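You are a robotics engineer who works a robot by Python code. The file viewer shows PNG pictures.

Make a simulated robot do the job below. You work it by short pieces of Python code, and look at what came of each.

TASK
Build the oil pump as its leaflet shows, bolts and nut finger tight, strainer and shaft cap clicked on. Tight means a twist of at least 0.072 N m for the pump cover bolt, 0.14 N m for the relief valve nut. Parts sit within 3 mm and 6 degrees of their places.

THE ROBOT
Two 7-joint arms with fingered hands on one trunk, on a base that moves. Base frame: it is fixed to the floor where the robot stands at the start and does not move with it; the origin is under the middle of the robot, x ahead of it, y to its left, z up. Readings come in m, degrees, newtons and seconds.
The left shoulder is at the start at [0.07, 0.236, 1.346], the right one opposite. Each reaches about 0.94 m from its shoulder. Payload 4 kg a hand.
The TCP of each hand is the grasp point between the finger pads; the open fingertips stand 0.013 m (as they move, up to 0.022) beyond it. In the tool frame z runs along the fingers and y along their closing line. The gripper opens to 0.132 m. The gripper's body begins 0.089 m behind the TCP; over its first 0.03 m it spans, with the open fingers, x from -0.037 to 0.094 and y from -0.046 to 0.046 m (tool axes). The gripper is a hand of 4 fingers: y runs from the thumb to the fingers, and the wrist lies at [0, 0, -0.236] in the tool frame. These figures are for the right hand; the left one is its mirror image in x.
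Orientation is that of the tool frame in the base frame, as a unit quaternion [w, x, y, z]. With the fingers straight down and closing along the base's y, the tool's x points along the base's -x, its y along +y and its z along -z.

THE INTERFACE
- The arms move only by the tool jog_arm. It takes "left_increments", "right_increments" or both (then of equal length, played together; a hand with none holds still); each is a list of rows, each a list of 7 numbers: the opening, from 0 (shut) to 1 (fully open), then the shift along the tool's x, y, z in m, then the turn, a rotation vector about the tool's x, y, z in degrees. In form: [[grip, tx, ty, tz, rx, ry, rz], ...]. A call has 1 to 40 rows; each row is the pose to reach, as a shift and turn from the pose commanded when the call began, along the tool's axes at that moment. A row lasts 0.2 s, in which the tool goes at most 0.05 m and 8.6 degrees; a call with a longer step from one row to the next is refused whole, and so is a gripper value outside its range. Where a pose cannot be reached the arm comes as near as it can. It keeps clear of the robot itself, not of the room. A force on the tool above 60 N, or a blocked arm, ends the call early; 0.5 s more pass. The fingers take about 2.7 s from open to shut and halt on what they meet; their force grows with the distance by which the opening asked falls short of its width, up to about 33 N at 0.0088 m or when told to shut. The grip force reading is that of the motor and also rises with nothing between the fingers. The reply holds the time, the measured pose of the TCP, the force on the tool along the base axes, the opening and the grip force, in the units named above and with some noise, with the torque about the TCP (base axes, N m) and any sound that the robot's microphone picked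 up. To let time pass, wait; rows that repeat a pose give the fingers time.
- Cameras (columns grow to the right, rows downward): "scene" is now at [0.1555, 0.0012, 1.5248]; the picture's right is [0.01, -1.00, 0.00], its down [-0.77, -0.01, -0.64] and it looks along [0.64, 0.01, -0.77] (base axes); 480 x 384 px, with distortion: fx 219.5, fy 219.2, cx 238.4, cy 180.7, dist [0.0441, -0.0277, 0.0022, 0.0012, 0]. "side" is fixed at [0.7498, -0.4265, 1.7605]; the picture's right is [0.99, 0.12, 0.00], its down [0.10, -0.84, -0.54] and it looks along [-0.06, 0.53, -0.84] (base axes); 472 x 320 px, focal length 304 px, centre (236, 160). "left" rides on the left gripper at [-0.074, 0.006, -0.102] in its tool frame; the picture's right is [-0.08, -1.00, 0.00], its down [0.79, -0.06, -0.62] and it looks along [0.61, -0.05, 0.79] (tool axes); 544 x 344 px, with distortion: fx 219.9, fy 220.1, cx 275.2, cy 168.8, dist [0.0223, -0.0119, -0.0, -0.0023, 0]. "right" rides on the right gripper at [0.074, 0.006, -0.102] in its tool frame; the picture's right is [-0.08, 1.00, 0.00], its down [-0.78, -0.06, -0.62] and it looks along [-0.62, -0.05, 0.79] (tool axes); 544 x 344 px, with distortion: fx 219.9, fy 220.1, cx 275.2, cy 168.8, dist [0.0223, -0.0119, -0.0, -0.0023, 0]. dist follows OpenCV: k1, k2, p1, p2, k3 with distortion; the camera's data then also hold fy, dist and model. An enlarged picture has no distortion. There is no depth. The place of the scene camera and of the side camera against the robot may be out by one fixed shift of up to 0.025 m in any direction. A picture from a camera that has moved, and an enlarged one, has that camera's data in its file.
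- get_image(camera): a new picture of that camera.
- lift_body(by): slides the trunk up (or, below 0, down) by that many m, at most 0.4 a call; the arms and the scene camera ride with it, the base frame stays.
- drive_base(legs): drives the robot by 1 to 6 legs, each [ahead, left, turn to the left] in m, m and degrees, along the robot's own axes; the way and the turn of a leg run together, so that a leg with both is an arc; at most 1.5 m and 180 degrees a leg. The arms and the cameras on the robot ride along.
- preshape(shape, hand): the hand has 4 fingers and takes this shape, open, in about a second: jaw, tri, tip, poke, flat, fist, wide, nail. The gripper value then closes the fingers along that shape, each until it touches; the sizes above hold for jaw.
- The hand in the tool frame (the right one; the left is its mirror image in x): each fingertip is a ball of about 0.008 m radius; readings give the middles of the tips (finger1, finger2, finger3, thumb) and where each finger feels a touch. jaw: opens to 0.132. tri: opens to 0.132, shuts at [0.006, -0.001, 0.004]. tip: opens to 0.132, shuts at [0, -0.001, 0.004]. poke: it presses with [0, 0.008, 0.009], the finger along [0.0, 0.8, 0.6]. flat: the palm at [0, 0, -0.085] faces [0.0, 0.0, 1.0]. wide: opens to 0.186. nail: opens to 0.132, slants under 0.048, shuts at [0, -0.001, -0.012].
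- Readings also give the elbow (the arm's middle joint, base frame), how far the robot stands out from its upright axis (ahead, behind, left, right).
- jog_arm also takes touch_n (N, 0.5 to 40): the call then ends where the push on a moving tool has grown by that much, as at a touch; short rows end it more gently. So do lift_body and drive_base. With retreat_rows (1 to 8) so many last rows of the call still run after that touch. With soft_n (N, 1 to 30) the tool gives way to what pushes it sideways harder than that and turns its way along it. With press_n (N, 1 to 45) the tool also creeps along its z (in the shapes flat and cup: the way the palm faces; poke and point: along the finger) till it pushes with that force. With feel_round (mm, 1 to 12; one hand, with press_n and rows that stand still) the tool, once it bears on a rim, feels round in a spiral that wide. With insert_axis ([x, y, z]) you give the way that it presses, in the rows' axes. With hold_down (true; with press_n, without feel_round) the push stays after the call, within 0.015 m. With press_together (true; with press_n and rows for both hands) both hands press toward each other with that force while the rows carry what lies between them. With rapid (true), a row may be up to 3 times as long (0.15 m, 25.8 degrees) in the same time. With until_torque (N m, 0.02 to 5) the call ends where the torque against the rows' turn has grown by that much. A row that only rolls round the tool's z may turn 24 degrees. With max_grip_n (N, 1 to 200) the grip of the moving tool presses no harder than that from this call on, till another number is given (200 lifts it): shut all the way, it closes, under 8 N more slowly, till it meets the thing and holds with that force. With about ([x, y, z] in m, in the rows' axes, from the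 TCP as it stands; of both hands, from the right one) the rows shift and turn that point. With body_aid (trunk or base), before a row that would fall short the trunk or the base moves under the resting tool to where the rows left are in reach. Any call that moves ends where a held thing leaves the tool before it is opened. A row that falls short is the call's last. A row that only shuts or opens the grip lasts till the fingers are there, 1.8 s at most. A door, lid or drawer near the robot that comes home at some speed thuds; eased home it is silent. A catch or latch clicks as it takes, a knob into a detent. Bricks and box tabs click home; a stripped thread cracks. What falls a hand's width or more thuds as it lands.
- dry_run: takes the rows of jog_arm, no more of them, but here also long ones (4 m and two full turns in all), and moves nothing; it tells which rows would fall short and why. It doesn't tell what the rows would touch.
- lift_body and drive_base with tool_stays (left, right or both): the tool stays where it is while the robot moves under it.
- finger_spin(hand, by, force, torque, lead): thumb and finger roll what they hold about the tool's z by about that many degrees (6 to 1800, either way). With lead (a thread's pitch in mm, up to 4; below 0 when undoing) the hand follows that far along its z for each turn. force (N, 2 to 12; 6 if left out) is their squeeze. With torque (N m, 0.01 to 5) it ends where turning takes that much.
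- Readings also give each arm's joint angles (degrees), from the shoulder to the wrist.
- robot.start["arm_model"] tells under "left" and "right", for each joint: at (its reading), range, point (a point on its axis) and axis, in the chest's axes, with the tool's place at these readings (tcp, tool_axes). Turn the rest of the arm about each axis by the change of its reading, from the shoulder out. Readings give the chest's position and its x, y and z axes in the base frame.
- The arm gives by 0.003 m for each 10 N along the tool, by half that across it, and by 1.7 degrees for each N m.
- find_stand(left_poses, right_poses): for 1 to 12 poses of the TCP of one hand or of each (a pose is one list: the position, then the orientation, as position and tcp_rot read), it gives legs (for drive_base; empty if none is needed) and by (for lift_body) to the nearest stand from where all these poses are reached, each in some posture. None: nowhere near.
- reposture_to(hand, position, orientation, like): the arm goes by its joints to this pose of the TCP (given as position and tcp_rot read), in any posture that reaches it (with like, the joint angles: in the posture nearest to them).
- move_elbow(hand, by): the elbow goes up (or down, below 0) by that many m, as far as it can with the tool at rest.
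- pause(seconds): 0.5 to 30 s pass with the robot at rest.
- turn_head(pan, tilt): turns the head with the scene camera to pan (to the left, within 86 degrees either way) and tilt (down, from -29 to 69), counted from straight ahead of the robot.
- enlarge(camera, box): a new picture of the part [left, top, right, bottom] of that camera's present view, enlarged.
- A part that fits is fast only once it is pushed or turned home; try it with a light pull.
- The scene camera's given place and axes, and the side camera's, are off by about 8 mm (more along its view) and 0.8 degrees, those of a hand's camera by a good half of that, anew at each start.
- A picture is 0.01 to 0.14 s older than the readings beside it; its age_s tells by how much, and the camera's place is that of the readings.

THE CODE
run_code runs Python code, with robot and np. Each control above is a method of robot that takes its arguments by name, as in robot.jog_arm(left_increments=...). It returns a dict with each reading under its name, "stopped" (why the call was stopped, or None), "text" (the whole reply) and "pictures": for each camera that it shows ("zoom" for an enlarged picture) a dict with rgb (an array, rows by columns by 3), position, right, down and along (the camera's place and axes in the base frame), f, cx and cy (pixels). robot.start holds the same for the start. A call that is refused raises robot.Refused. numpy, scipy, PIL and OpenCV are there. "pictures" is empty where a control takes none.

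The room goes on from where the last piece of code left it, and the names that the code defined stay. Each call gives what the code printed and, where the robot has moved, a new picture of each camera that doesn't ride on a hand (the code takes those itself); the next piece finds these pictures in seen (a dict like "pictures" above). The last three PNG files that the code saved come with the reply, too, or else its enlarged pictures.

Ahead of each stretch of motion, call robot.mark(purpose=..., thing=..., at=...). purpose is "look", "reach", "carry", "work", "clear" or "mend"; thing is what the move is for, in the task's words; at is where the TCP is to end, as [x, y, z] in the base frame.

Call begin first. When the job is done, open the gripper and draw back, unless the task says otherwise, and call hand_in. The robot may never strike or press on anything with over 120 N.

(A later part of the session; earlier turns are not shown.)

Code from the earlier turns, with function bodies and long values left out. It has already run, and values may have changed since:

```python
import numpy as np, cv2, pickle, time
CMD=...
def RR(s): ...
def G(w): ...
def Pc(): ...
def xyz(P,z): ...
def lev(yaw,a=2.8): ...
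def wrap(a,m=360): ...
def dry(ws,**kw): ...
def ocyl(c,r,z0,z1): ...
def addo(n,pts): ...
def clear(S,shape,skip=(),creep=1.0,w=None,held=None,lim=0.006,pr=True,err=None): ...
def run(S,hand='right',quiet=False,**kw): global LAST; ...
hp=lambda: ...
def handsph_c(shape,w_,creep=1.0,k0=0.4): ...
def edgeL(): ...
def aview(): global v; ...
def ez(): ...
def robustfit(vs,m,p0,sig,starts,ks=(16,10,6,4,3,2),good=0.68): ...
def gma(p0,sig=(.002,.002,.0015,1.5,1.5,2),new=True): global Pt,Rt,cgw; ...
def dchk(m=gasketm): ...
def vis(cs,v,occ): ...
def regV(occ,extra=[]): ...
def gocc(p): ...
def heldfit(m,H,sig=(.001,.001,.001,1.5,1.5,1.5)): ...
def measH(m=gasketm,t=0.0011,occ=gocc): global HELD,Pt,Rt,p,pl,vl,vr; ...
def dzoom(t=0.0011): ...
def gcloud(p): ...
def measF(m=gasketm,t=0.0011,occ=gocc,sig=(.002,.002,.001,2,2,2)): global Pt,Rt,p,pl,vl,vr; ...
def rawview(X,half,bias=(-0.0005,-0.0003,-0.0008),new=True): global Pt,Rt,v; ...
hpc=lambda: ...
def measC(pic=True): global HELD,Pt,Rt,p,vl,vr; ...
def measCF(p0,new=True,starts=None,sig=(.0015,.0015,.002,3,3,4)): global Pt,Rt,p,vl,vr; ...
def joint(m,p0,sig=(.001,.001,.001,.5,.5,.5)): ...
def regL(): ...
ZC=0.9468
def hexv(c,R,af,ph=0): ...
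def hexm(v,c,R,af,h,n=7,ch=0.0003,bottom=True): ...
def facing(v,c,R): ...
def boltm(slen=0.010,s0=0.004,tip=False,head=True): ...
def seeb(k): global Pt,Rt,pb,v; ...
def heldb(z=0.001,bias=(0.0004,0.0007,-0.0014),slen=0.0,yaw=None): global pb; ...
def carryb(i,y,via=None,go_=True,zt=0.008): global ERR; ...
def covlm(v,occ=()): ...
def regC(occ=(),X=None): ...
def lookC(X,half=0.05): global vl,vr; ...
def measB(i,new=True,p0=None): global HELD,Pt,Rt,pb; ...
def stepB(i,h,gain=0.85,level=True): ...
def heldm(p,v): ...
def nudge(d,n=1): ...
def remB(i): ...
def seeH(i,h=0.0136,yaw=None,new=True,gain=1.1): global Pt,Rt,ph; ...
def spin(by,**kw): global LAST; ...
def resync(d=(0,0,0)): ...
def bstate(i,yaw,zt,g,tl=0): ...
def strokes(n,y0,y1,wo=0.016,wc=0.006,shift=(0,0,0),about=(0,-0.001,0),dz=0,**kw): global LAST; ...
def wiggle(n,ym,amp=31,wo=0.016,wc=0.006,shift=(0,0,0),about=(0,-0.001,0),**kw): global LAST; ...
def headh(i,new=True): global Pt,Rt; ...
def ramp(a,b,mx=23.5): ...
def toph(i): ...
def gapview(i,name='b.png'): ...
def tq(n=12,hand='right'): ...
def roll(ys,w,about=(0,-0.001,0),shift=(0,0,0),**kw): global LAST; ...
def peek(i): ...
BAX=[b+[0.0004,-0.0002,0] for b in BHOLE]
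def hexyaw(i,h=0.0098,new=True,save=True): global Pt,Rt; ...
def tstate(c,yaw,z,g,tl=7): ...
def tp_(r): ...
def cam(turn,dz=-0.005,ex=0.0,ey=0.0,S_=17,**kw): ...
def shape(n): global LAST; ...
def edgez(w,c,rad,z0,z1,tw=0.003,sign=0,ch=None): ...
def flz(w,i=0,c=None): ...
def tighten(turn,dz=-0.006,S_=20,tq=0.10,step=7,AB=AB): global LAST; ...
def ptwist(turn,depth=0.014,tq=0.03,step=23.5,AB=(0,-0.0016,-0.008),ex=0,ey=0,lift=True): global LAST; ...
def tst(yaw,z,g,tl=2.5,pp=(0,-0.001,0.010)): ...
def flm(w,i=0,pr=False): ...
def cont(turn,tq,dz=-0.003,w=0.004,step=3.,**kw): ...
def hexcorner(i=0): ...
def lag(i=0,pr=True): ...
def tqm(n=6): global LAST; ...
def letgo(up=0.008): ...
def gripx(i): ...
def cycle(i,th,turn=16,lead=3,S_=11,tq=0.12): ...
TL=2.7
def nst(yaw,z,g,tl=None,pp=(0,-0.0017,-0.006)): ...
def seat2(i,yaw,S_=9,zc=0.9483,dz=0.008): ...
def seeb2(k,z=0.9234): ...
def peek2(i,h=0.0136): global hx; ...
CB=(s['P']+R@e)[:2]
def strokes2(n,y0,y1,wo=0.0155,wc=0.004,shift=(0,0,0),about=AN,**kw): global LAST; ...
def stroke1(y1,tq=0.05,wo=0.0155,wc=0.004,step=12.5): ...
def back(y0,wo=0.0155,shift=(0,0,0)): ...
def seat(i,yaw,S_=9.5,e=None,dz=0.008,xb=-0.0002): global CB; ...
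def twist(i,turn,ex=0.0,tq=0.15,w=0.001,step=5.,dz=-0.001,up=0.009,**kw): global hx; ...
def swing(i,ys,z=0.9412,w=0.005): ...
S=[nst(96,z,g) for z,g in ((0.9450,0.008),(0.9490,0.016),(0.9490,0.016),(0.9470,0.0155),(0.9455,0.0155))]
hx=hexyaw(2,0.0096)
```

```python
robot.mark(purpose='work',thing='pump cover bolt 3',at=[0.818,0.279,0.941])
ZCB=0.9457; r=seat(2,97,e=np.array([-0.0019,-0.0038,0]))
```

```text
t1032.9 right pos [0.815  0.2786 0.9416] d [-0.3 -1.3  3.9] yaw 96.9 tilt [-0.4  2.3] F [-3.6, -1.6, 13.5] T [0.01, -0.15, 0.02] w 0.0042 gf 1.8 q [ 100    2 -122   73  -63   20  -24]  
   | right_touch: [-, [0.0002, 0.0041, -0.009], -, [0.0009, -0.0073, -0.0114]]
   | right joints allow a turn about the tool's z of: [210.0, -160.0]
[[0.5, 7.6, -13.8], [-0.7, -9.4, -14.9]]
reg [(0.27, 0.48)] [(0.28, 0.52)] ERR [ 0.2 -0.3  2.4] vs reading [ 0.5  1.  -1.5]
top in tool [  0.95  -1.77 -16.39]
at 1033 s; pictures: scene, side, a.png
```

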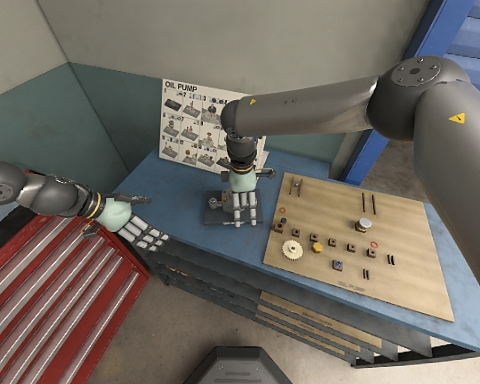

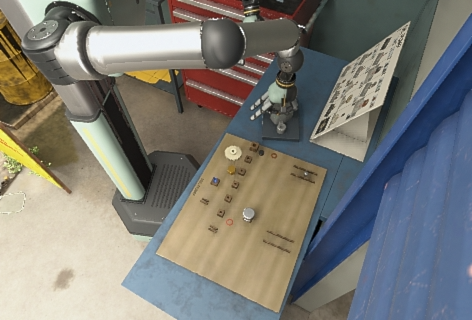

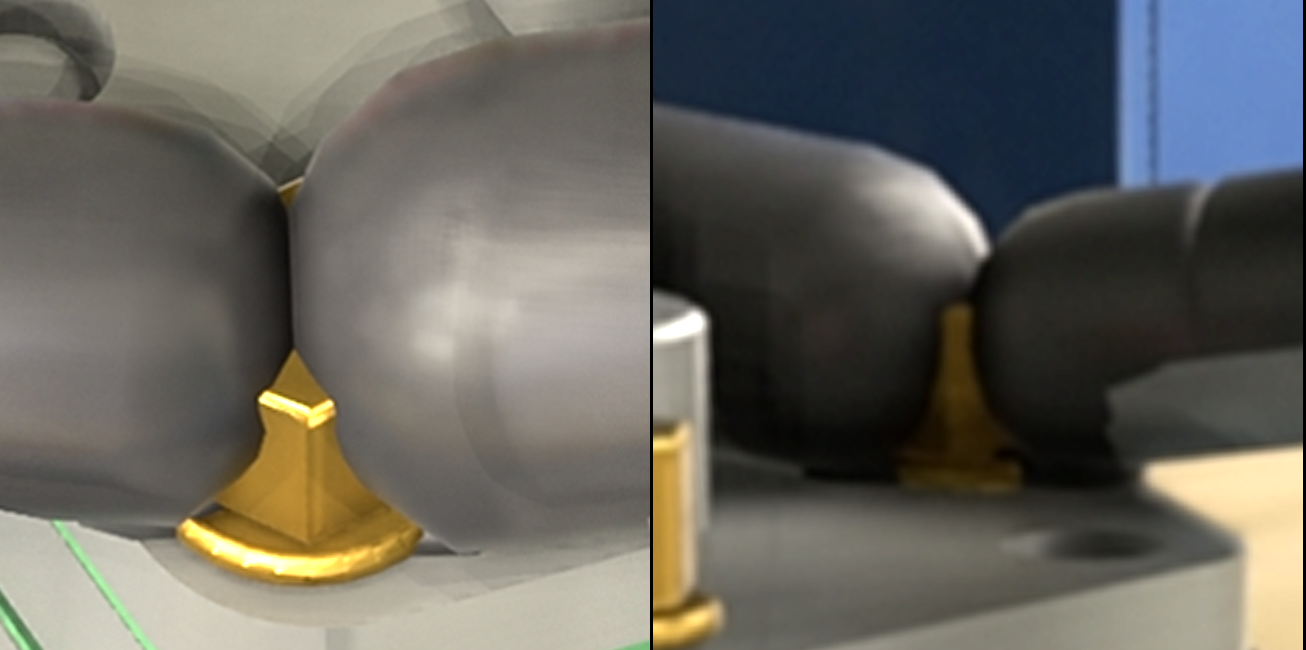

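```python
r=twist(2,24,ex=0.0007,dz=0.0018,tq=0.14,up=0.0065)
```

```text
t1034.1 right pos [0.817  0.2779 0.9431] d [ 1.6 -1.5  3.6] yaw 91.0 tilt [-0.3  2.2] F [-1.5, 0.3, 1.9] T [-0.01, 0.15, 0.06] w 0.0027 gf 9.9 q [ 100    2 -122   74  -63   20  -18] STOP: stopped in row 4 (right hand): the torque grew by the amount asked; the commanded pose is now the measured one
   | right_touch: [-, [0.0, 0.0031, -0.0132], -, [-0.0003, -0.0068, -0.0119]]
   | right joints allow a turn about the tool's z of: [200.0, -170.0]
   | stopped in row 4 (right hand): the torque grew by the amount asked; the commanded pose is now the measured one
t1035.6 right pos [0.8171 0.2796 0.9449] d [ 1.7  0.2 -1.5] yaw 91.0 tilt [-0.2  2.4] F [0.7, -0.3, -0.2] T [0.03, 0.0, 0.0] w 0.0156 gf 0.2 q [ 100    2 -122   74  -63   20  -18]  
   | right_touch: [-, -, -, [-0.0007, -0.0122, -0.0026]]
   | right joints allow a turn about the tool's z of: [200.0, -170.0]
hex 3.7 vs pads 3 [(0.65, 0.29)] top in tool [  1.    -0.62 -13.03]
advance 4.7
at 1037 s; pictures: scene, side, a.png
```

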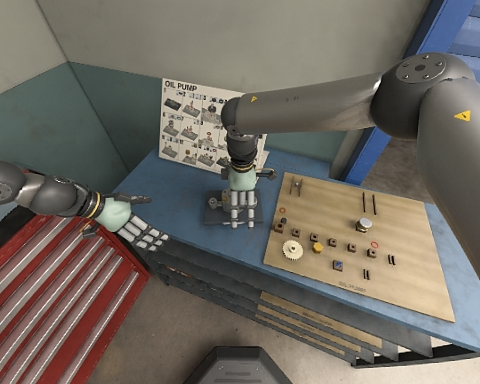

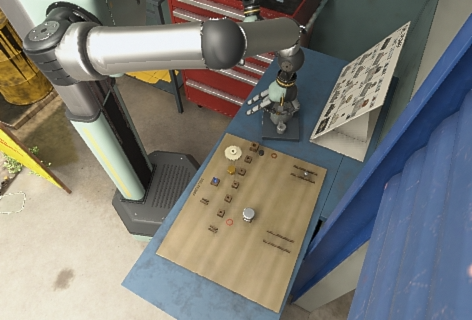

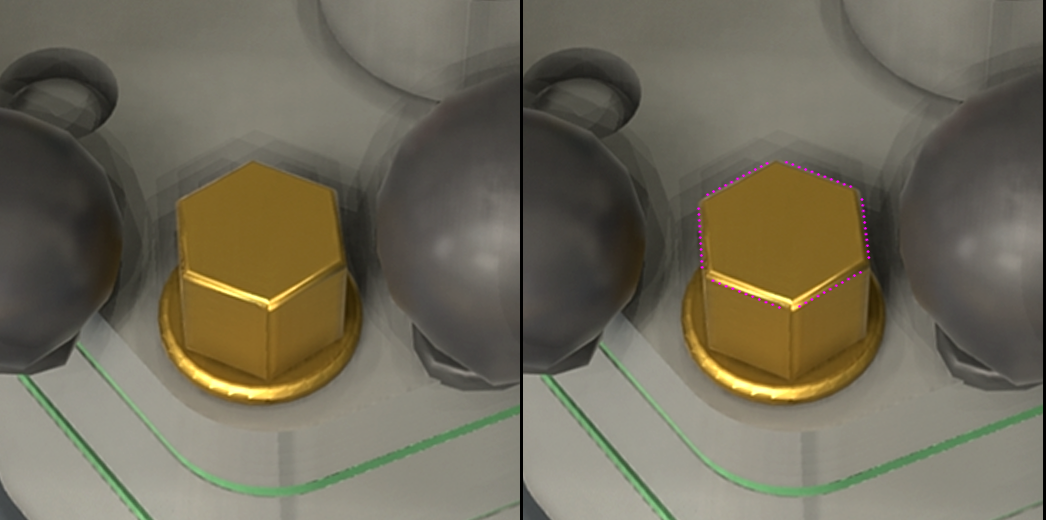

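```python
ZCB=0.9462; r=seat(2,93.5,e=np.array([0.0007,-0.0011,0]),dz=0.0062)
```

```text
t1039.6 right pos [0.8148 0.2774 0.9428] d [-0.4 -1.3  2.8] yaw 93.5 tilt [0.2 2. ] F [-2.4, -1.4, 11.4] T [0.09, -0.14, 0.05] w 0.0049 gf 1.7 q [ 100    3 -122   75  -62   20  -20]  
   | right_touch: [-, [0.0005, 0.0033, -0.0065], -, [-0.0006, -0.0076, -0.007]]
   | right joints allow a turn about the tool's z of: [200.0, -170.0]
[[0.5, 7.6, -13.4], [-0.2, -10.1, -13.8]]
reg [(0.28, 0.38)] [(0.41, 0.44)] ERR [-0.2 -0.4  1. ] vs reading [ 0.2  0.9 -1.8]
top in tool [ -0.54  -2.57 -15.55]
at 1040 s; pictures: scene, side, a.png
```

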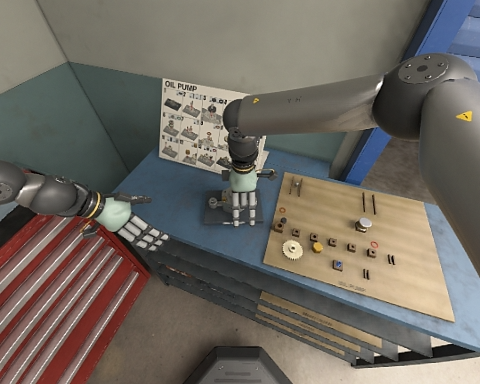

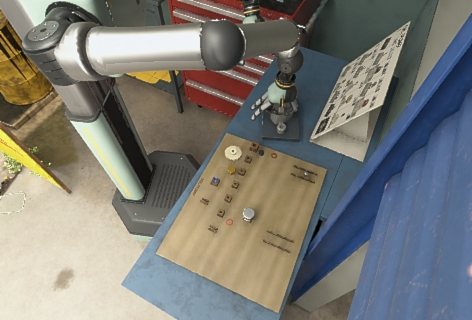

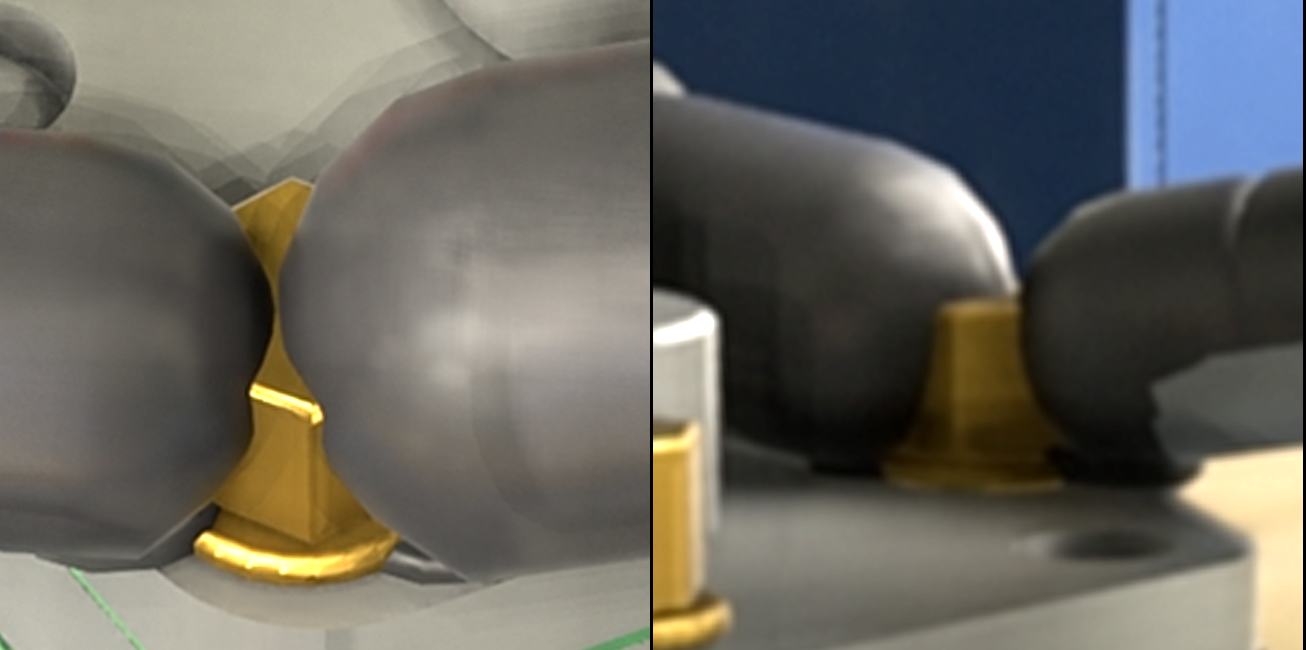

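```python
s=CMD['right']; d=RR(s)@np.array([-0.0002,-0.0006,0])+[0,0,0.0010]
r=run([dict(s,P=s['P']+d,g=G(0.001))]*2,max_grip_n=10); tp_(r); print(r.get('right_mean force'))
if not r['stopped'] and r['right_grip_width']>0.0024 and abs(r['right_fingertips'][1][2]-r['right_fingertips'][3][2])<0.004:
    r=twist(2,24,ex=0.0,dz=-0.0003,tq=0.13,up=0.006)
```

```text
t1040.5 right pos [0.8164 0.2777 0.9412] d [ 0.6 -1.2  0.2] yaw 93.5 tilt [0.1 2.1] F [-1.0, -1.2, 6.2] T [-0.02, -0.02, 0.05] w 0.0039 gf 10.0 q [ 100    3 -122   74  -62   20  -20]  
   | right_touch: [-, [0.0002, 0.0038, -0.013], -, [-0.0005, -0.006, -0.013]]
   | right joints allow a turn about the tool's z of: [200.0, -170.0]
[[0.4, 6.6, -13.4], [-0.5, -8.7, -15.0]]
None
t1041.7 right pos [0.8157 0.2783 0.9412] d [-0.1 -0.7  0.5] yaw 90.2 tilt [0.3 2.4] F [-1.8, -0.9, 3.9] T [-0.09, 0.02, 0.03] w 0.0032 gf 9.8 q [ 100    3 -121   74  -63   20  -18] STOP: stopped in row 3 (right hand): the torque grew by the amount asked; the commanded pose is now the measured one
   | right_touch: [-, [-0.0007, 0.0042, -0.0131], -, [-0.0004, -0.0068, -0.0139]]
   | right joints allow a turn about the tool's z of: [200.0, -170.0]
   | stopped in row 3 (right hand): the torque grew by the amount asked; the commanded pose is now the measured one
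t1043.4 right pos [0.8162 0.2779 0.9487] d [ 0.4 -1.1  1.8] yaw 90.2 tilt [0.4 2.3] F [1.3, -0.2, 0.2] T [-0.01, 0.01, 0.0] w 0.0154 gf 0.0 q [ 100    3 -121   74  -64   20  -17]  
   | right joints allow a turn about the tool's z of: [200.0, -170.0]
hex 4.2 vs pads 4 [(0.65, 0.28)] top in tool [-0.86 -1.01 -9.25]
advance -0.5
at 1043 s; pictures: scene, side, a.png
```

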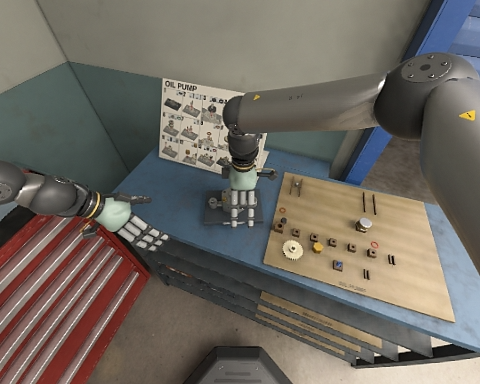

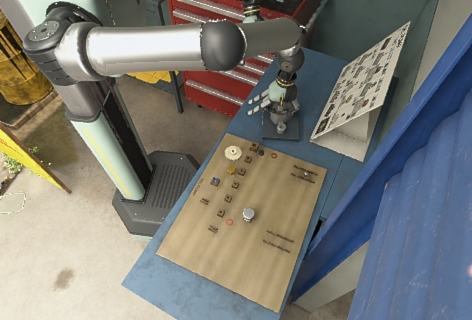

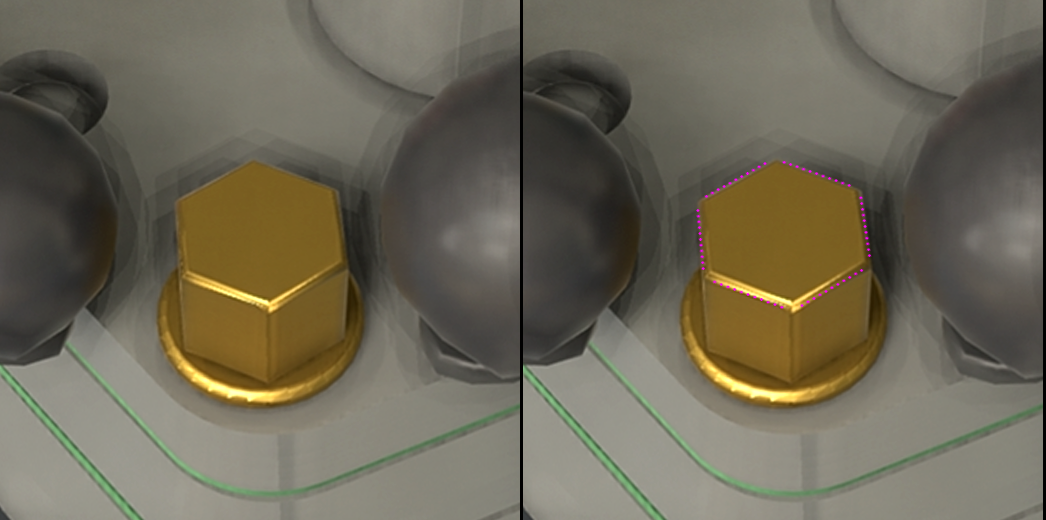

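```python
def okgrip(r):
    f=np.array(r['right_fingertips']); return (not r['stopped']) and abs(f[1][2]-f[3][2])<0.0035 and r['e'][2]<-0.0143 and abs(r['e'][0])<0.0021 and r['right_grip_width']>0.003
ZCB=0.9462; r=seat(2,93.5,e=np.array([-0.0004,-0.002,0]),dz=0.0062)
if okgrip(r):
    r=twist(2,21,ex=float(np.clip(r['e'][0]*0.6,-0.001,0.001)),dz=0.0005,tq=0.24,up=0.006)
```

```text
t1046.3 right pos [0.8168 0.2782 0.9439] d [ 0.7 -0.8  3.9] yaw 93.6 tilt [0.2 2.5] F [0.4, 1.0, 5.1] T [-0.03, 0.03, 0.0] w 0.0046 gf 4.1 q [ 100    2 -122   74  -63   21  -21]  
   | right_touch: [-, [-0.0005, 0.0054, -0.0112], -, [-0.0005, -0.0059, -0.0129]]
   | right joints allow a turn about the tool's z of: [200.0, -170.0]
[[0.5, 8.1, -12.8], [0.2, -9.6, -15.0]]
reg [(0.25, 0.53)] [(0.53, 0.37)] ERR [0.1 0.5 1.9] vs reading [-0.6  1.4 -2. ]
top in tool [  0.66  -1.15 -14.53]
t1048.9 right pos [0.8176 0.2774 0.9442] d [ 1.5 -1.7  3.7] yaw 72.4 tilt [0.2 2.3] F [-0.5, -1.2, 5.1] T [-0.03, 0.01, -0.01] w 0.0159 gf 0.0 q [  98    4 -117   73  -67   17   -2]  
   | right_touch: [-, [-0.0013, 0.0118, -0.0027], -, [-0.0026, -0.0125, -0.0039]]
   | right joints allow a turn about the tool's z of: [180.0, -190.0]
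hex 53.7 vs pads 11 [(0.79, 0.31)] top in tool [ -0.6   -1.49 -10.38]
advance 10.5
at 1050 s; pictures: scene, side, a.png
```

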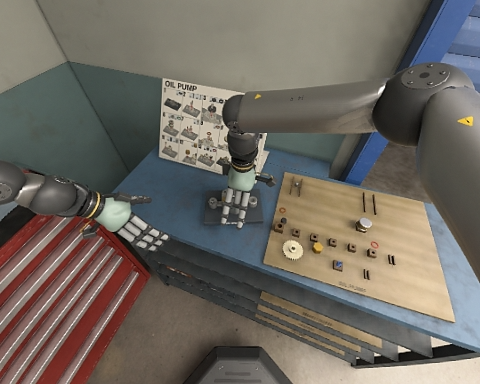

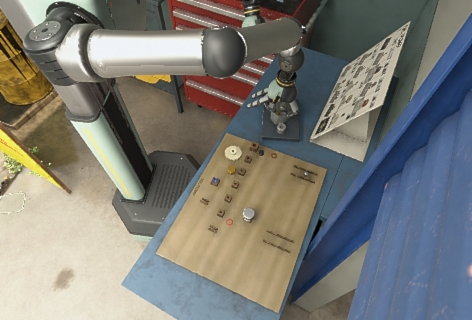

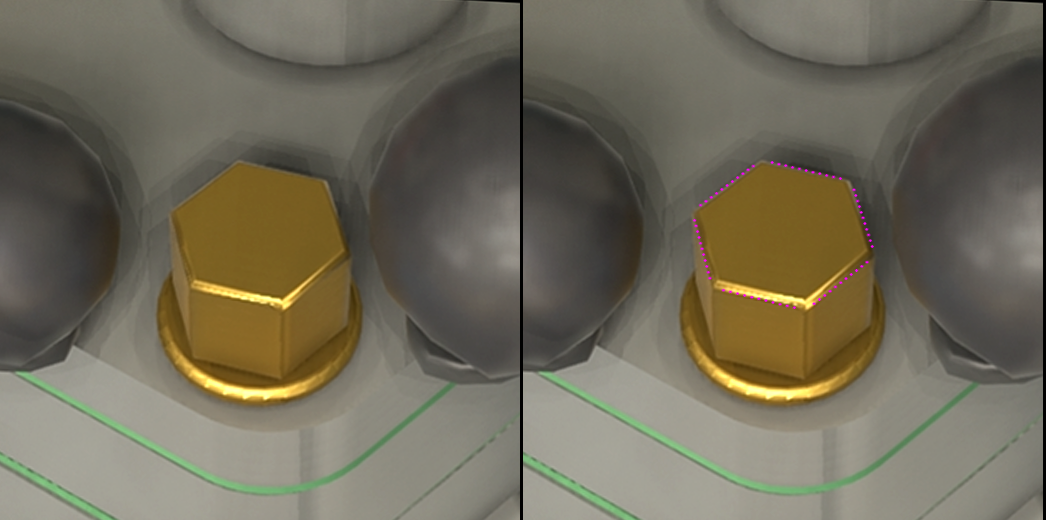

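```python
def cyc(i,ylo,yhi,turn=22,tq=0.19,dz=0.0066):
    th=(hx[0]+30)%60; th=max(t for t in th+60*np.arange(-4,5) if t<=yhi)
    e=hx[1].copy(); e[:2]=(e[:2]-[-0.0002,-0.0015])*0.8+[-0.0002,-0.0015]
    r=seat(i,float(th),e=e,dz=dz)
    if not okgrip(r): print('GRIP NOT OK'); return None
    return twist(i,min(turn,th-ylo),ex=float(np.clip(r['e'][0]*0.6,-0.001,0.001)),dz=0.0002,tq=tq,up=dz)
r=cyc(2,24,100)
```

```text
t1053.4 right pos [0.818  0.2782 0.9438] d [ 1.9 -0.9  4.2] yaw 83.5 tilt [0.6 2.2] F [0.9, -0.1, 4.4] T [0.02, -0.01, -0.01] w 0.0046 gf 6.1 q [  99    4 -119   73  -65   18  -12]  
   | right joints allow a turn about the tool's z of: [190.0, -180.0]
[[0.2, 6.7, -13.4], [0.8, -9.9, -15.8]]
reg [(0.22, 0.61)] [(0.55, 0.35)] ERR [ 0.9 -0.1  1.5] vs reading [-1.   0.8 -2.7]
top in tool [ -0.17  -0.45 -15.36]
t1057.2 right pos [0.8183 0.2784 0.9442] d [ 2.  -1.3  4.4] yaw 61.6 tilt [0.4 2. ] F [0.3, -1.3, 7.3] T [0.03, -0.04, -0.03] w 0.0155 gf 0.0 q [  97    4 -116   72  -68   16    8]  
   | right_touch: [-, [0.0, 0.0119, -0.0042], -, [-0.0035, -0.0122, -0.0058]]
   | right joints allow a turn about the tool's z of: [170.0, -200.0]
hex 43.8 vs pads 12 [(0.68, 0.29)] top in tool [  0.09   0.62 -10.78]
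advance 9.9
at 1058 s; pictures: scene, side, a.png
```

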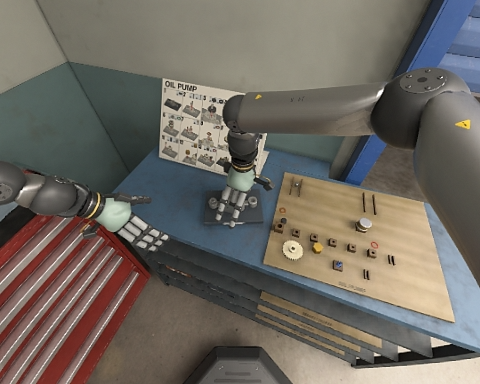

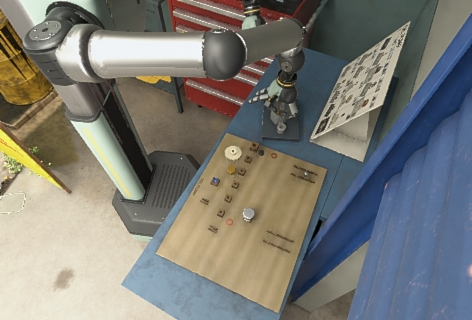

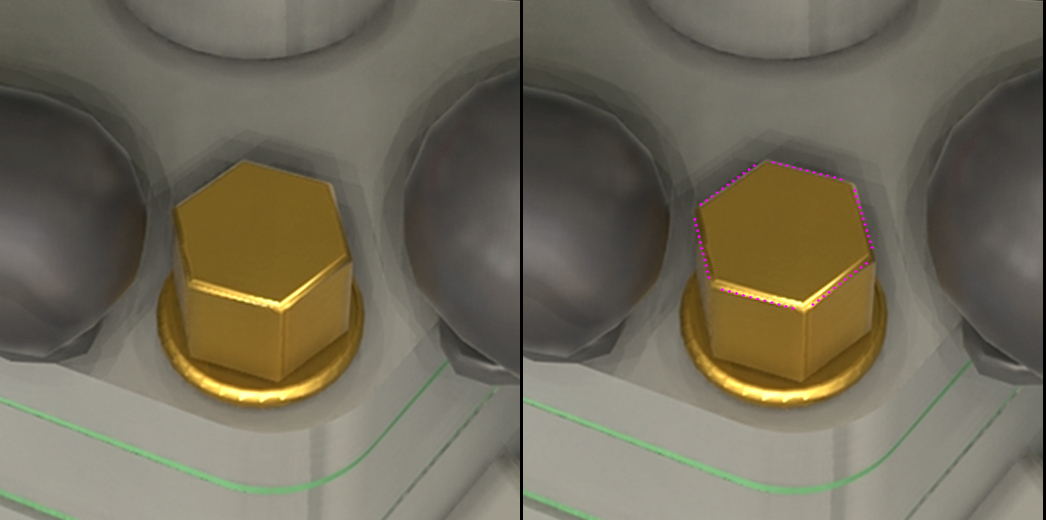

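```python
r=cyc(2,24,100,turn=24,tq=0.15)
```

```text
t1061.6 right pos [0.8158 0.2798 0.9422] d [0.6 0.1 2.6] yaw 73.7 tilt [0.9 2.2] F [0.5, -0.7, 4.0] T [-0.02, -0.02, 0.0] w 0.0056 gf 7.7 q [  98    4 -117   74  -66   17   -3]  
   | right_touch: [-, [-0.0002, 0.0037, -0.0131], -, [0.0005, -0.0057, -0.014]]
   | right joints allow a turn about the tool's z of: [180.0, -190.0]
[[0.5, 6.5, -13.8], [-0.1, -10.3, -15.9]]
reg [(0.25, 0.53)] [(0.55, 0.32)] ERR [0.7 0.4 1.8] vs reading [ 0.1  0.4 -0.8]
top in tool [  0.48  -1.84 -15.05]
t1064.2 right pos [0.8165 0.2796 0.9447] d [ 1.1 -0.4  4.9] yaw 49.7 tilt [1.1 2.3] F [-0.6, -1.8, 8.8] T [0.01, -0.08, -0.02] w 0.0174 gf 1.1 q [  95    6 -112   72  -70   14   18]  
   | right_touch: [-, [0.0007, 0.0112, -0.0042], -, [-0.0055, -0.012, -0.0047]]
   | right joints allow a turn about the tool's z of: [160.0, -210.0]
t1065.7 right pos [0.8153 0.2797 0.9473] d [0. 0. 0.] yaw 49.8 tilt [1.1 2.5] F [0.2, 0.2, -0.1] T [-0.02, -0.01, -0.01] w 0.0146 gf 0.1 q [  95    6 -112   73  -71   14   18] STOP: stopped in row 2 (right hand): the held thing left the tool; the commanded pose is now the measured one
   | right joints allow a turn about the tool's z of: [160.0, -210.0]
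   | stopped in row 2 (right hand): the held thing left the tool; the commanded pose is now the measured one
hex 34.9 vs pads 15 [(0.8, 0.25)] top in tool [ -1.48  -1.69 -10.71]
advance 8.9
at 1066 s; pictures: scene, side, a.png
```

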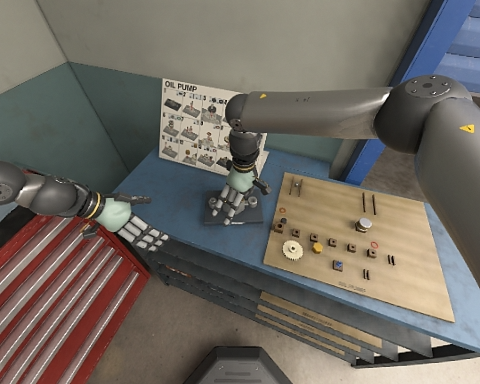

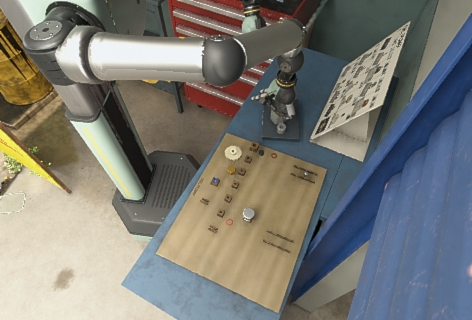

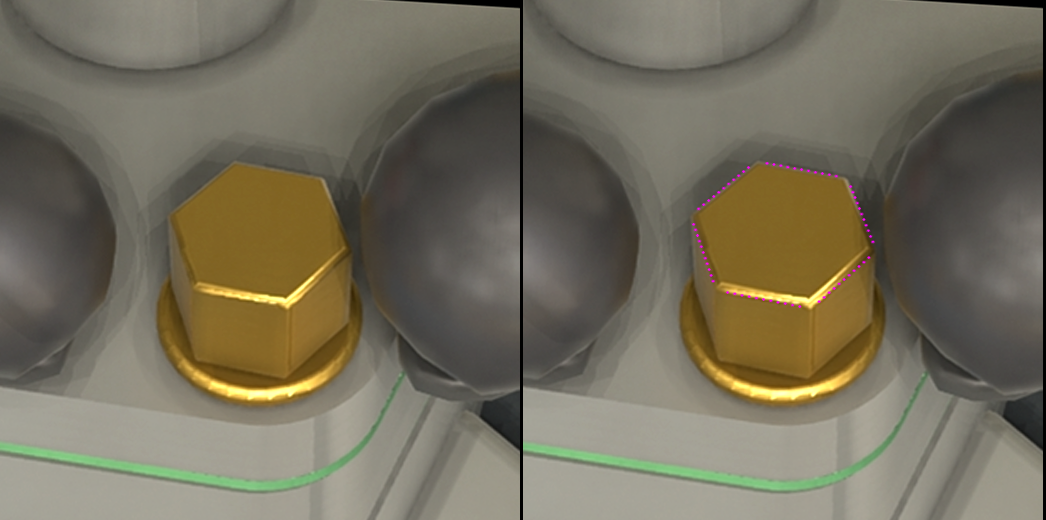

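```python
addo('bC',ocyl(BAX[2],0.0065,ZC,ZC+0.0098)); CBS={2:CB.copy()}
CB=BAX[1][:2]-np.array([0.0012,0.0]); ERR=np.array([0.0012,0,-0.0005]); P=Pc()
g=nst(150,0.9535,0.017)
S=dry([dict(P=xyz(P,0.985),b=0.012,g=G(0.017)),dict(P=np.array([0.806,0.305,1.002]),yaw=100,tilt=lev(100,TL),b=0.02),dict(P=xyz(g['P'],0.995),yaw=147,tilt=g['tilt'],b=0.015),dict(P=g['P']+[0,0,0.008],yaw=150,tilt=g['tilt'])],v=0.04,acc=0.012)
o=clear(S,'nail',creep=0.6,lim=0.008,skip=('gask2','midplate','dowels'))
swing(1,(160,150,122,95,85),z=0.9412,w=0.0145)
```

```text
17 every row is in reach
clearance: bC/thumb -0.3 @0.2, bC/finger 2.0 @0.2, covr/thumb 4.4 @0.2, covr/finger 4.4 @0.2, bB/thumb 7.9 @17.0 | rows 17
160 {('bC', 'finger'): np.float64(7.7), ('bC', 'idle'): np.float64(5.4)}
150 {}
122 {}
95 {}
85 {('bA', 'thumb'): np.float64(5.7)}
at 1066 s; pictures: scene, side
```

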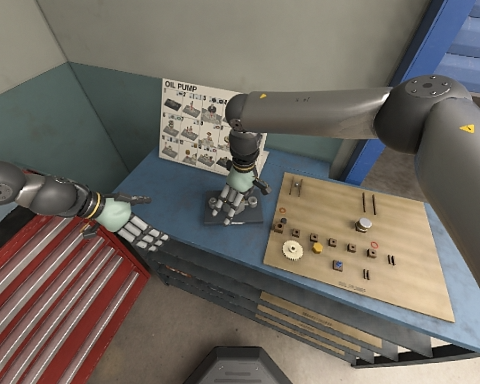

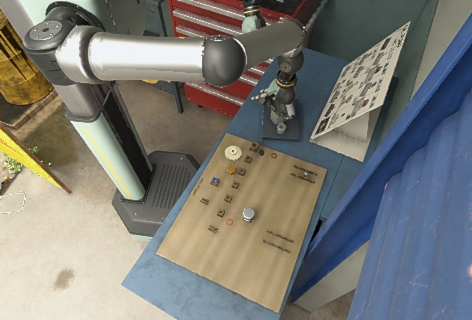

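```python
robot.mark(purpose='reach',thing='pump cover bolt 2',at=[0.8156,0.3343,0.947])
r=run(S); e=peek2(1,0.0106); hx=hexyaw(1,0.0106,save=False)
```

```text
t1069.5 right pos [0.8125 0.3314 0.9629] d [-0.9 -1.2  1.4] yaw 150.0 tilt [-2.5  1. ] F [-0.8, 0.6, -0.5] T [0.0, -0.02, 0.0] w 0.0165 gf 0.1 q [ 104   -8 -125   69  -62   26  -71]  
   | right joints allow a turn about the tool's z of: [250.0, -120.0]
reg [(0.4, 0.34)] [(0.6, 0.26)] ERR [-1.3 -1.1 -0.8] vs reading [-0.4  0.1 -2.2]
top in tool [ 1.63 -4.33  3.09] flange [ 1.76  1.75  1.75 -0.29  2.04  0.88 12.48]
hex 17.9 vs pads 18 [(0.53, 0.41)] top in tool [-0.04 -3.94  3.83]
at 1070 s; pictures: scene, side, a.png
```

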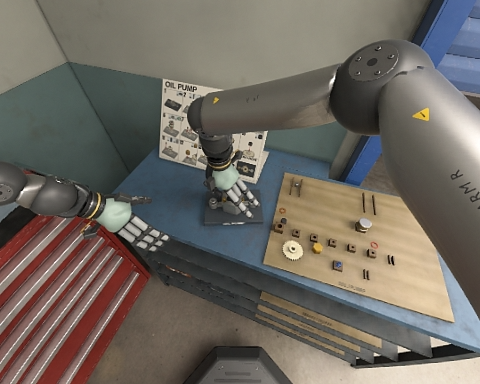

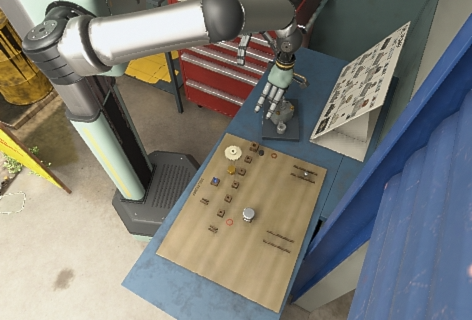

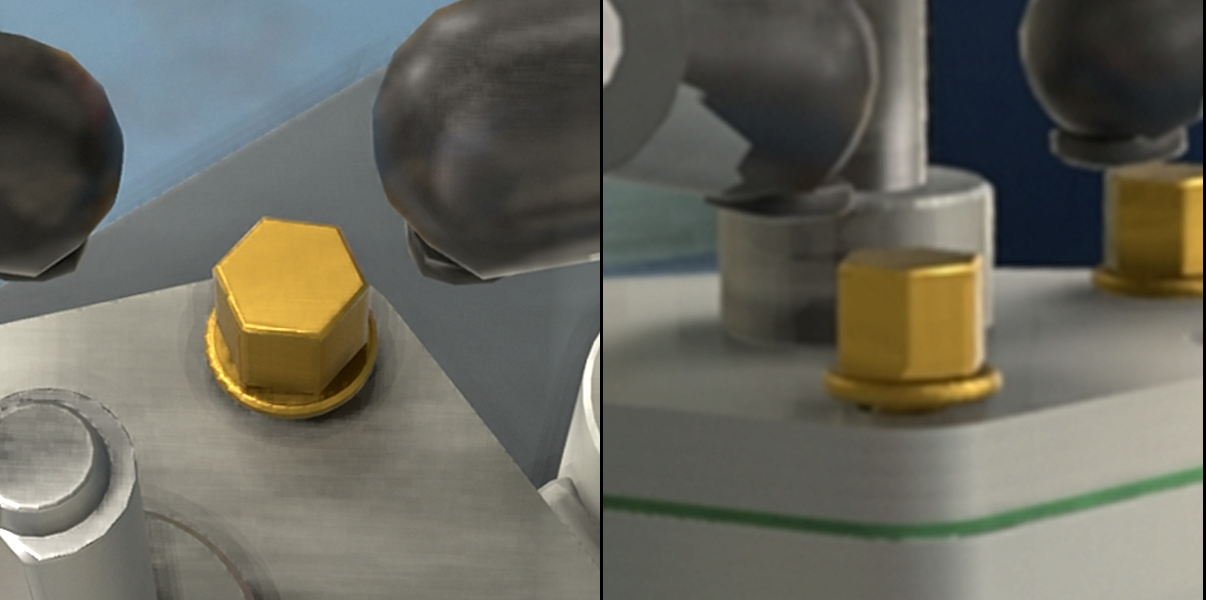

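```python
BAX[1]=BAX[1]+[-0.0008,-0.0004,0]
s=CMD['right']; R=RR(s); CB=(s['P']+R@np.array([0.0005,-0.0036,0.0033]))[:2]
S=[nst(152,z,0.0155) for z in (0.9605,0.957,0.952,0.948,0.9467)]
r=run(S,touch_n=4,max_grip_n=8); e=peek2(1,0.0106)
robot.mark(purpose='work',thing='pump cover bolt 2',at=[0.815,0.334,0.946])
```

```text
t1070.9 right pos [0.8149 0.3316 0.9477] d [ 0.3 -2.   1. ] yaw 152.1 tilt [-2.6  1. ] F [0.0, 0.4, 0.2] T [0.0, 0.02, 0.01] w 0.0159 gf 0.1 q [ 102   -9 -127   68  -60   25  -73]  
   | right joints allow a turn about the tool's z of: [260.0, -110.0]
reg [(0.34, 0.36)] [(0.33, 0.44)] ERR [-0.9 -1.7 -0.8] vs reading [-1.2  0.3 -1.8]
code370:11: RuntimeWarning: invalid value encountered in scalar divide
  zs,y=edgez(w,DHOLE[0],0.0001,-0.002,0.002,tw=0.00009,ch=1); wt=np.clip(np.percentile(y,80)-y-12,0,None); zh=(zs*wt).sum()/wt.sum()
top in tool [  0.08  -1.74 -11.57] flange [ 2.03  1.68  1.86   nan   nan  0.1  12.12]
at 1071 s; pictures: scene, side, a.png
```

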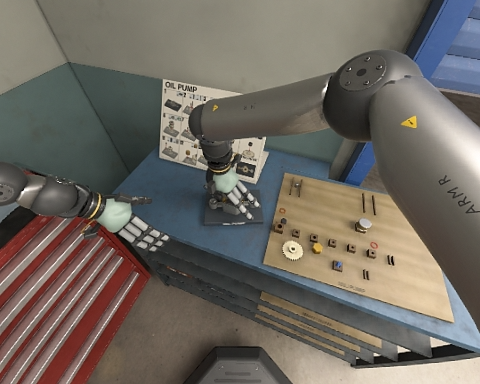

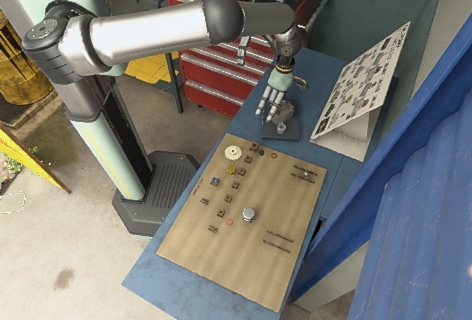

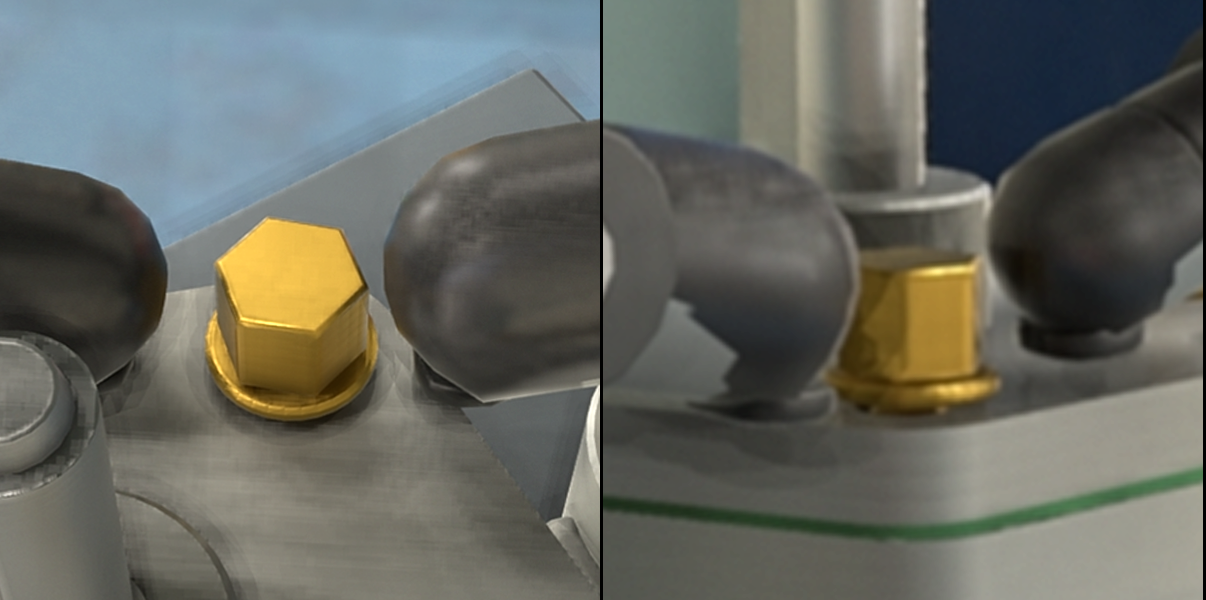

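```python
r=strokes2(4,152,91,shift=RR(CMD['right'])@np.array([0,-0.0004,0])); e=peek2(1,0.0099)
if not r['stopped']: r=stroke1(91); hx=hexyaw(1,0.0098,save=False); e=peek2(1,0.0098)
```

```text
t1083.2 right pos [0.8141 0.3319 0.9478] d [-0.7 -2.1  1.1] yaw 152.1 tilt [-2.1  1.4] F [-0.4, 0.1, -0.3] T [0.03, -0.02, -0.02] w 0.0146 gf 0.0 q [ 102   -9 -127   68  -60   26  -74]  
   | right joints allow a turn about the tool's z of: [260.0, -110.0]
reg [(0.38, 0.37)] [(0.32, 0.42)] ERR [-0.6 -1.  -0.9] vs reading [ 0.1  1.1 -2. ]
top in tool [  0.03  -0.62 -10.97] flange [ 1.46  1.09  1.27   nan   nan  0.02 12.2 ]
t1085.8 right pos [0.8153 0.3335 0.9466] d [ 1.1 -1.5 -0.1] yaw 91.0 tilt [-2.4  1. ] F [-0.6, -0.2, -0.4] T [0.0, -0.02, 0.0] w 0.0155 gf 0.0 q [  95   -6 -114   63  -73   16  -21]  
   | right joints allow a turn about the tool's z of: [200.0, -170.0]
hex 2.0 vs pads 1 [(0.79, 0.22)] top in tool [ -0.82  -0.09 -11.55]
reg [(0.29, 0.61)] [(0.33, 0.37)] ERR [ 0.9 -1.4 -1.9] vs reading [-0.2  0.1 -1.9]
top in tool [  0.12   0.51 -11.85] flange [ 1.13  1.    1.07 -0.42  1.49 -0.18 12.28]
at 1086 s; pictures: scene, side, a.png
```

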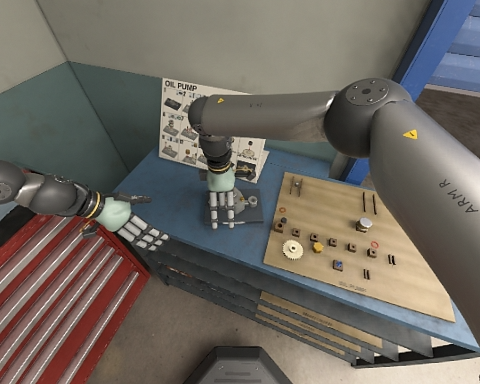

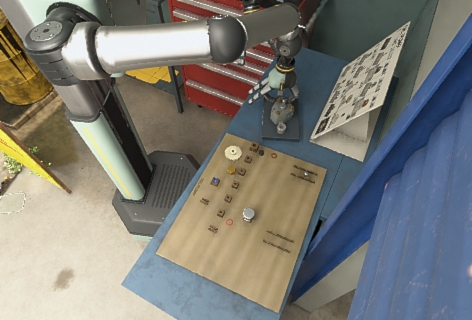

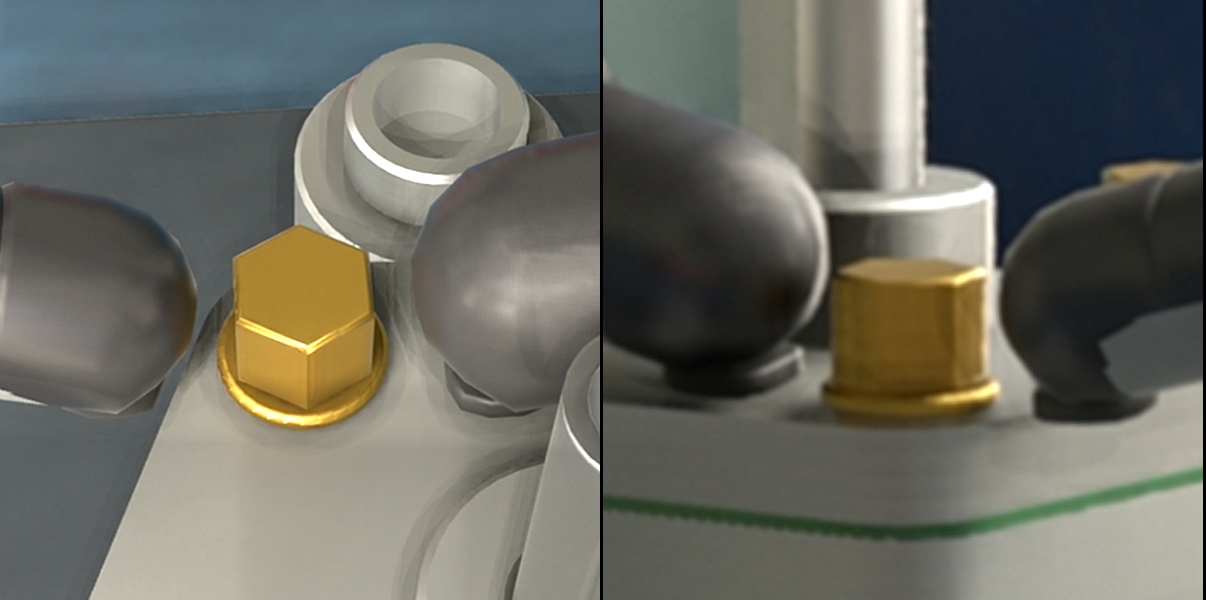

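```python
for k in range(5):
    e=hx[1]; sh=RR(CMD['right'])@np.array([0,np.clip((e[1]+0.0012)*0.6,-0.001,0.001),0])
    th=(hx[0]+30)%60+120; th=min(th,158) if th>140 else 152
    r=back(float(th),shift=sh if abs(e[1]+0.0012)>0.0009 else (0,0,0)); r=stroke1(float(th)-61,tq=0.08)
    if r['stopped']: break
    hx=hexyaw(1,0.0097); lg=wrap(hx[0]-CMD['right']['yaw']-90,60)
    if abs(lg)>10: break
```

```text
t1087.1 right pos [0.8142 0.3313 0.9464] d [ 0.1 -2.7 -0.3] yaw 152.2 tilt [-2.3  1.3] F [0.1, -0.6, 0.0] T [-0.04, 0.0, -0.02] w 0.0155 gf 0.0 q [ 102   -8 -125   67  -62   25  -75]  
   | right joints allow a turn about the tool's z of: [260.0, -110.0]
t1089.7 right pos [0.8143 0.3347 0.9473] d [ 0.8 -0.3  0.6] yaw 91.1 tilt [-2.5  1.2] F [0.7, 0.0, 0.4] T [-0.03, -0.04, -0.02] w 0.014 gf 0.2 q [  95   -6 -114   62  -73   15  -21]  
   | right joints allow a turn about the tool's z of: [200.0, -170.0]
hex 1.9 vs pads 1 [(0.55, 0.24)] top in tool [  0.43  -1.11 -10.72]
t1090.7 right pos [0.8144 0.3328 0.9479] d [ 0.3 -1.2  1.2] yaw 152.2 tilt [-2.2  1.1] F [0.0, 0.3, -0.5] T [0.03, 0.0, 0.02] w 0.0149 gf 0.1 q [ 101   -8 -124   67  -62   24  -75]  
   | right joints allow a turn about the tool's z of: [260.0, -110.0]
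t1093.4 right pos [0.8152 0.3326 0.9465] d [ 1.7 -2.4 -0.2] yaw 91.0 tilt [-2.4  1.1] F [0.7, 0.2, -1.2] T [0.02, -0.04, 0.03] w 0.015 gf 0.1 q [  95   -6 -114   63  -73   15  -21]  
   | right joints allow a turn about the tool's z of: [200.0, -170.0]
hex 4.2 vs pads 3 [(0.5, 0.16)] top in tool [  0.27   0.22 -11.5 ]
t1094.7 right pos [0.8127 0.3314 0.9479] d [-0.6 -2.5  1.2] yaw 154.2 tilt [-2.3  1.3] F [-0.6, 0.0, 0.7] T [0.07, 0.01, -0.03] w 0.0153 gf 0.1 q [ 102   -8 -126   68  -61   25  -76]  
   | right joints allow a turn about the tool's z of: [260.0, -110.0]
t1098.0 right pos [0.812  0.333  0.9468] d [-0.6 -1.9  0.1] yaw 93.1 tilt [-2.3  1.2] F [-0.6, 0.6, -0.3] T [0.02, -0.01, -0.02] w 0.016 gf 0.0 q [  95   -6 -113   63  -73   15  -23]  
   | right joints allow a turn about the tool's z of: [200.0, -170.0]
hex 48.0 vs pads -15 [(0.71, 0.32)] top in tool [  0.61  -2.96 -11.25]
at 1098 s; pictures: scene, side, a.png
```

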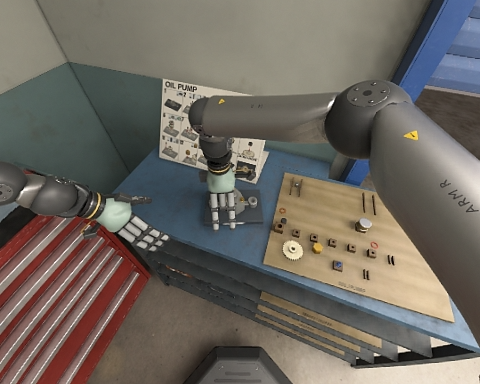

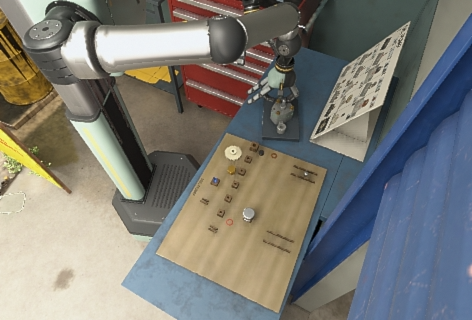

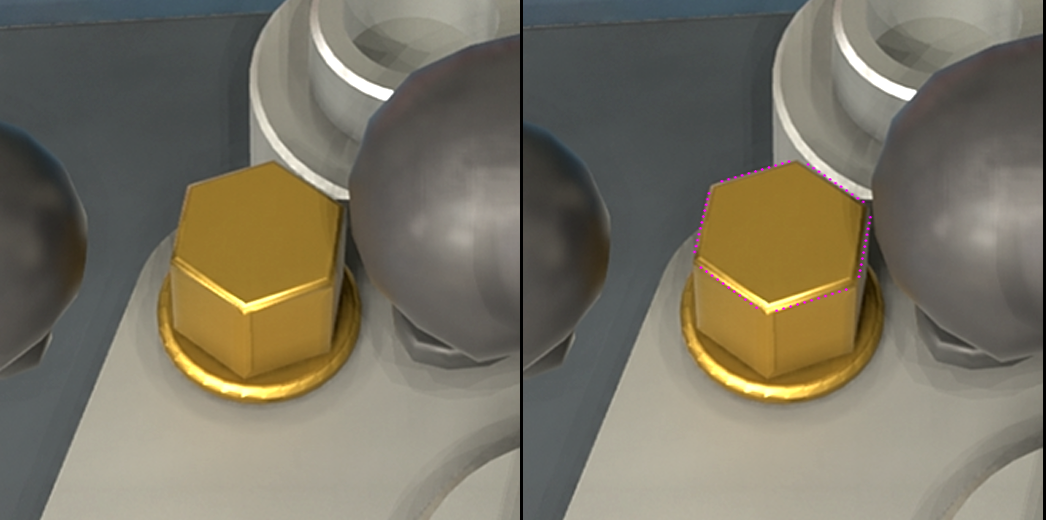

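```python
s=CMD['right']; print((s['P']+RR(s)@hx[1])[:2])
CB=np.array([0.8147,0.3352]); ZCB=0.9466; CBH=[CB.copy()]*2
def cyc(i,ylo,yhi,turn=24,tq=0.2,dz=0.0066,upd=True):
    global CB
    th=(hx[0]+30)%60; th=max(t for t in th+60*np.arange(-4,5) if t<=yhi)
    if upd:
        s=CMD['right']; CBH.append((s['P']+RR(s)@(hx[1]+[0.0002,0,0]))[:2]); CB=np.average(CBH[-4:],axis=0,weights=[1,1,1,2][-len(CBH[-4:]):])
    r=seat(i,float(th),e=None,dz=dz)
    if not okgrip(r): print('GRIP NOT OK'); return None
    return twist(i,min(turn,th-ylo),ex=float(np.clip(r['e'][0]*0.6,-0.001,0.001)),dz=0.0002,tq=tq,up=dz)
r=cyc(1,86,158,turn=32,upd=False)
```

```text
[0.8159 0.335 ]
t1102.3 right pos [0.815  0.3319 0.9437] d [ 1.6 -1.8  3.7] yaw 138.2 tilt [-1.8  1.8] F [1.1, 1.5, 6.9] T [-0.04, 0.01, 0.02] w 0.0044 gf 4.7 q [  99   -7 -122   65  -65   22  -64]  
   | right_touch: [-, [0.0005, 0.0036, -0.0117], -, [0.0004, -0.0069, -0.0129]]
   | right joints allow a turn about the tool's z of: [250.0, -130.0]
[[-0.1, 4.8, -13.3], [-0.3, -10.7, -15.0]]
reg [(0.36, 0.44)] [(0.26, 0.46)] ERR [ 0.7 -1.6  2. ] vs reading [-0.9  0.2 -1.7]
top in tool [ -0.76  -1.19 -14.44]
t1105.6 right pos [0.8132 0.3338 0.9436] d [ 0.6 -0.9  3.4] yaw 106.2 tilt [-2.1  1.6] F [-0.2, 0.0, 8.0] T [0.07, -0.17, -0.01] w 0.0154 gf 0.0 q [  96   -7 -116   63  -70   18  -35]  
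   | right_touch: [-, -, -, [-0.0006, -0.0142, -0.0051]]
   | right joints allow a turn about the tool's z of: [210.0, -160.0]
hex 23.6 vs pads 8 [(0.65, 0.18)] top in tool [  0.77  -1.54 -11.66]
advance 24.4
at 1107 s; pictures: scene, side, a.png
```

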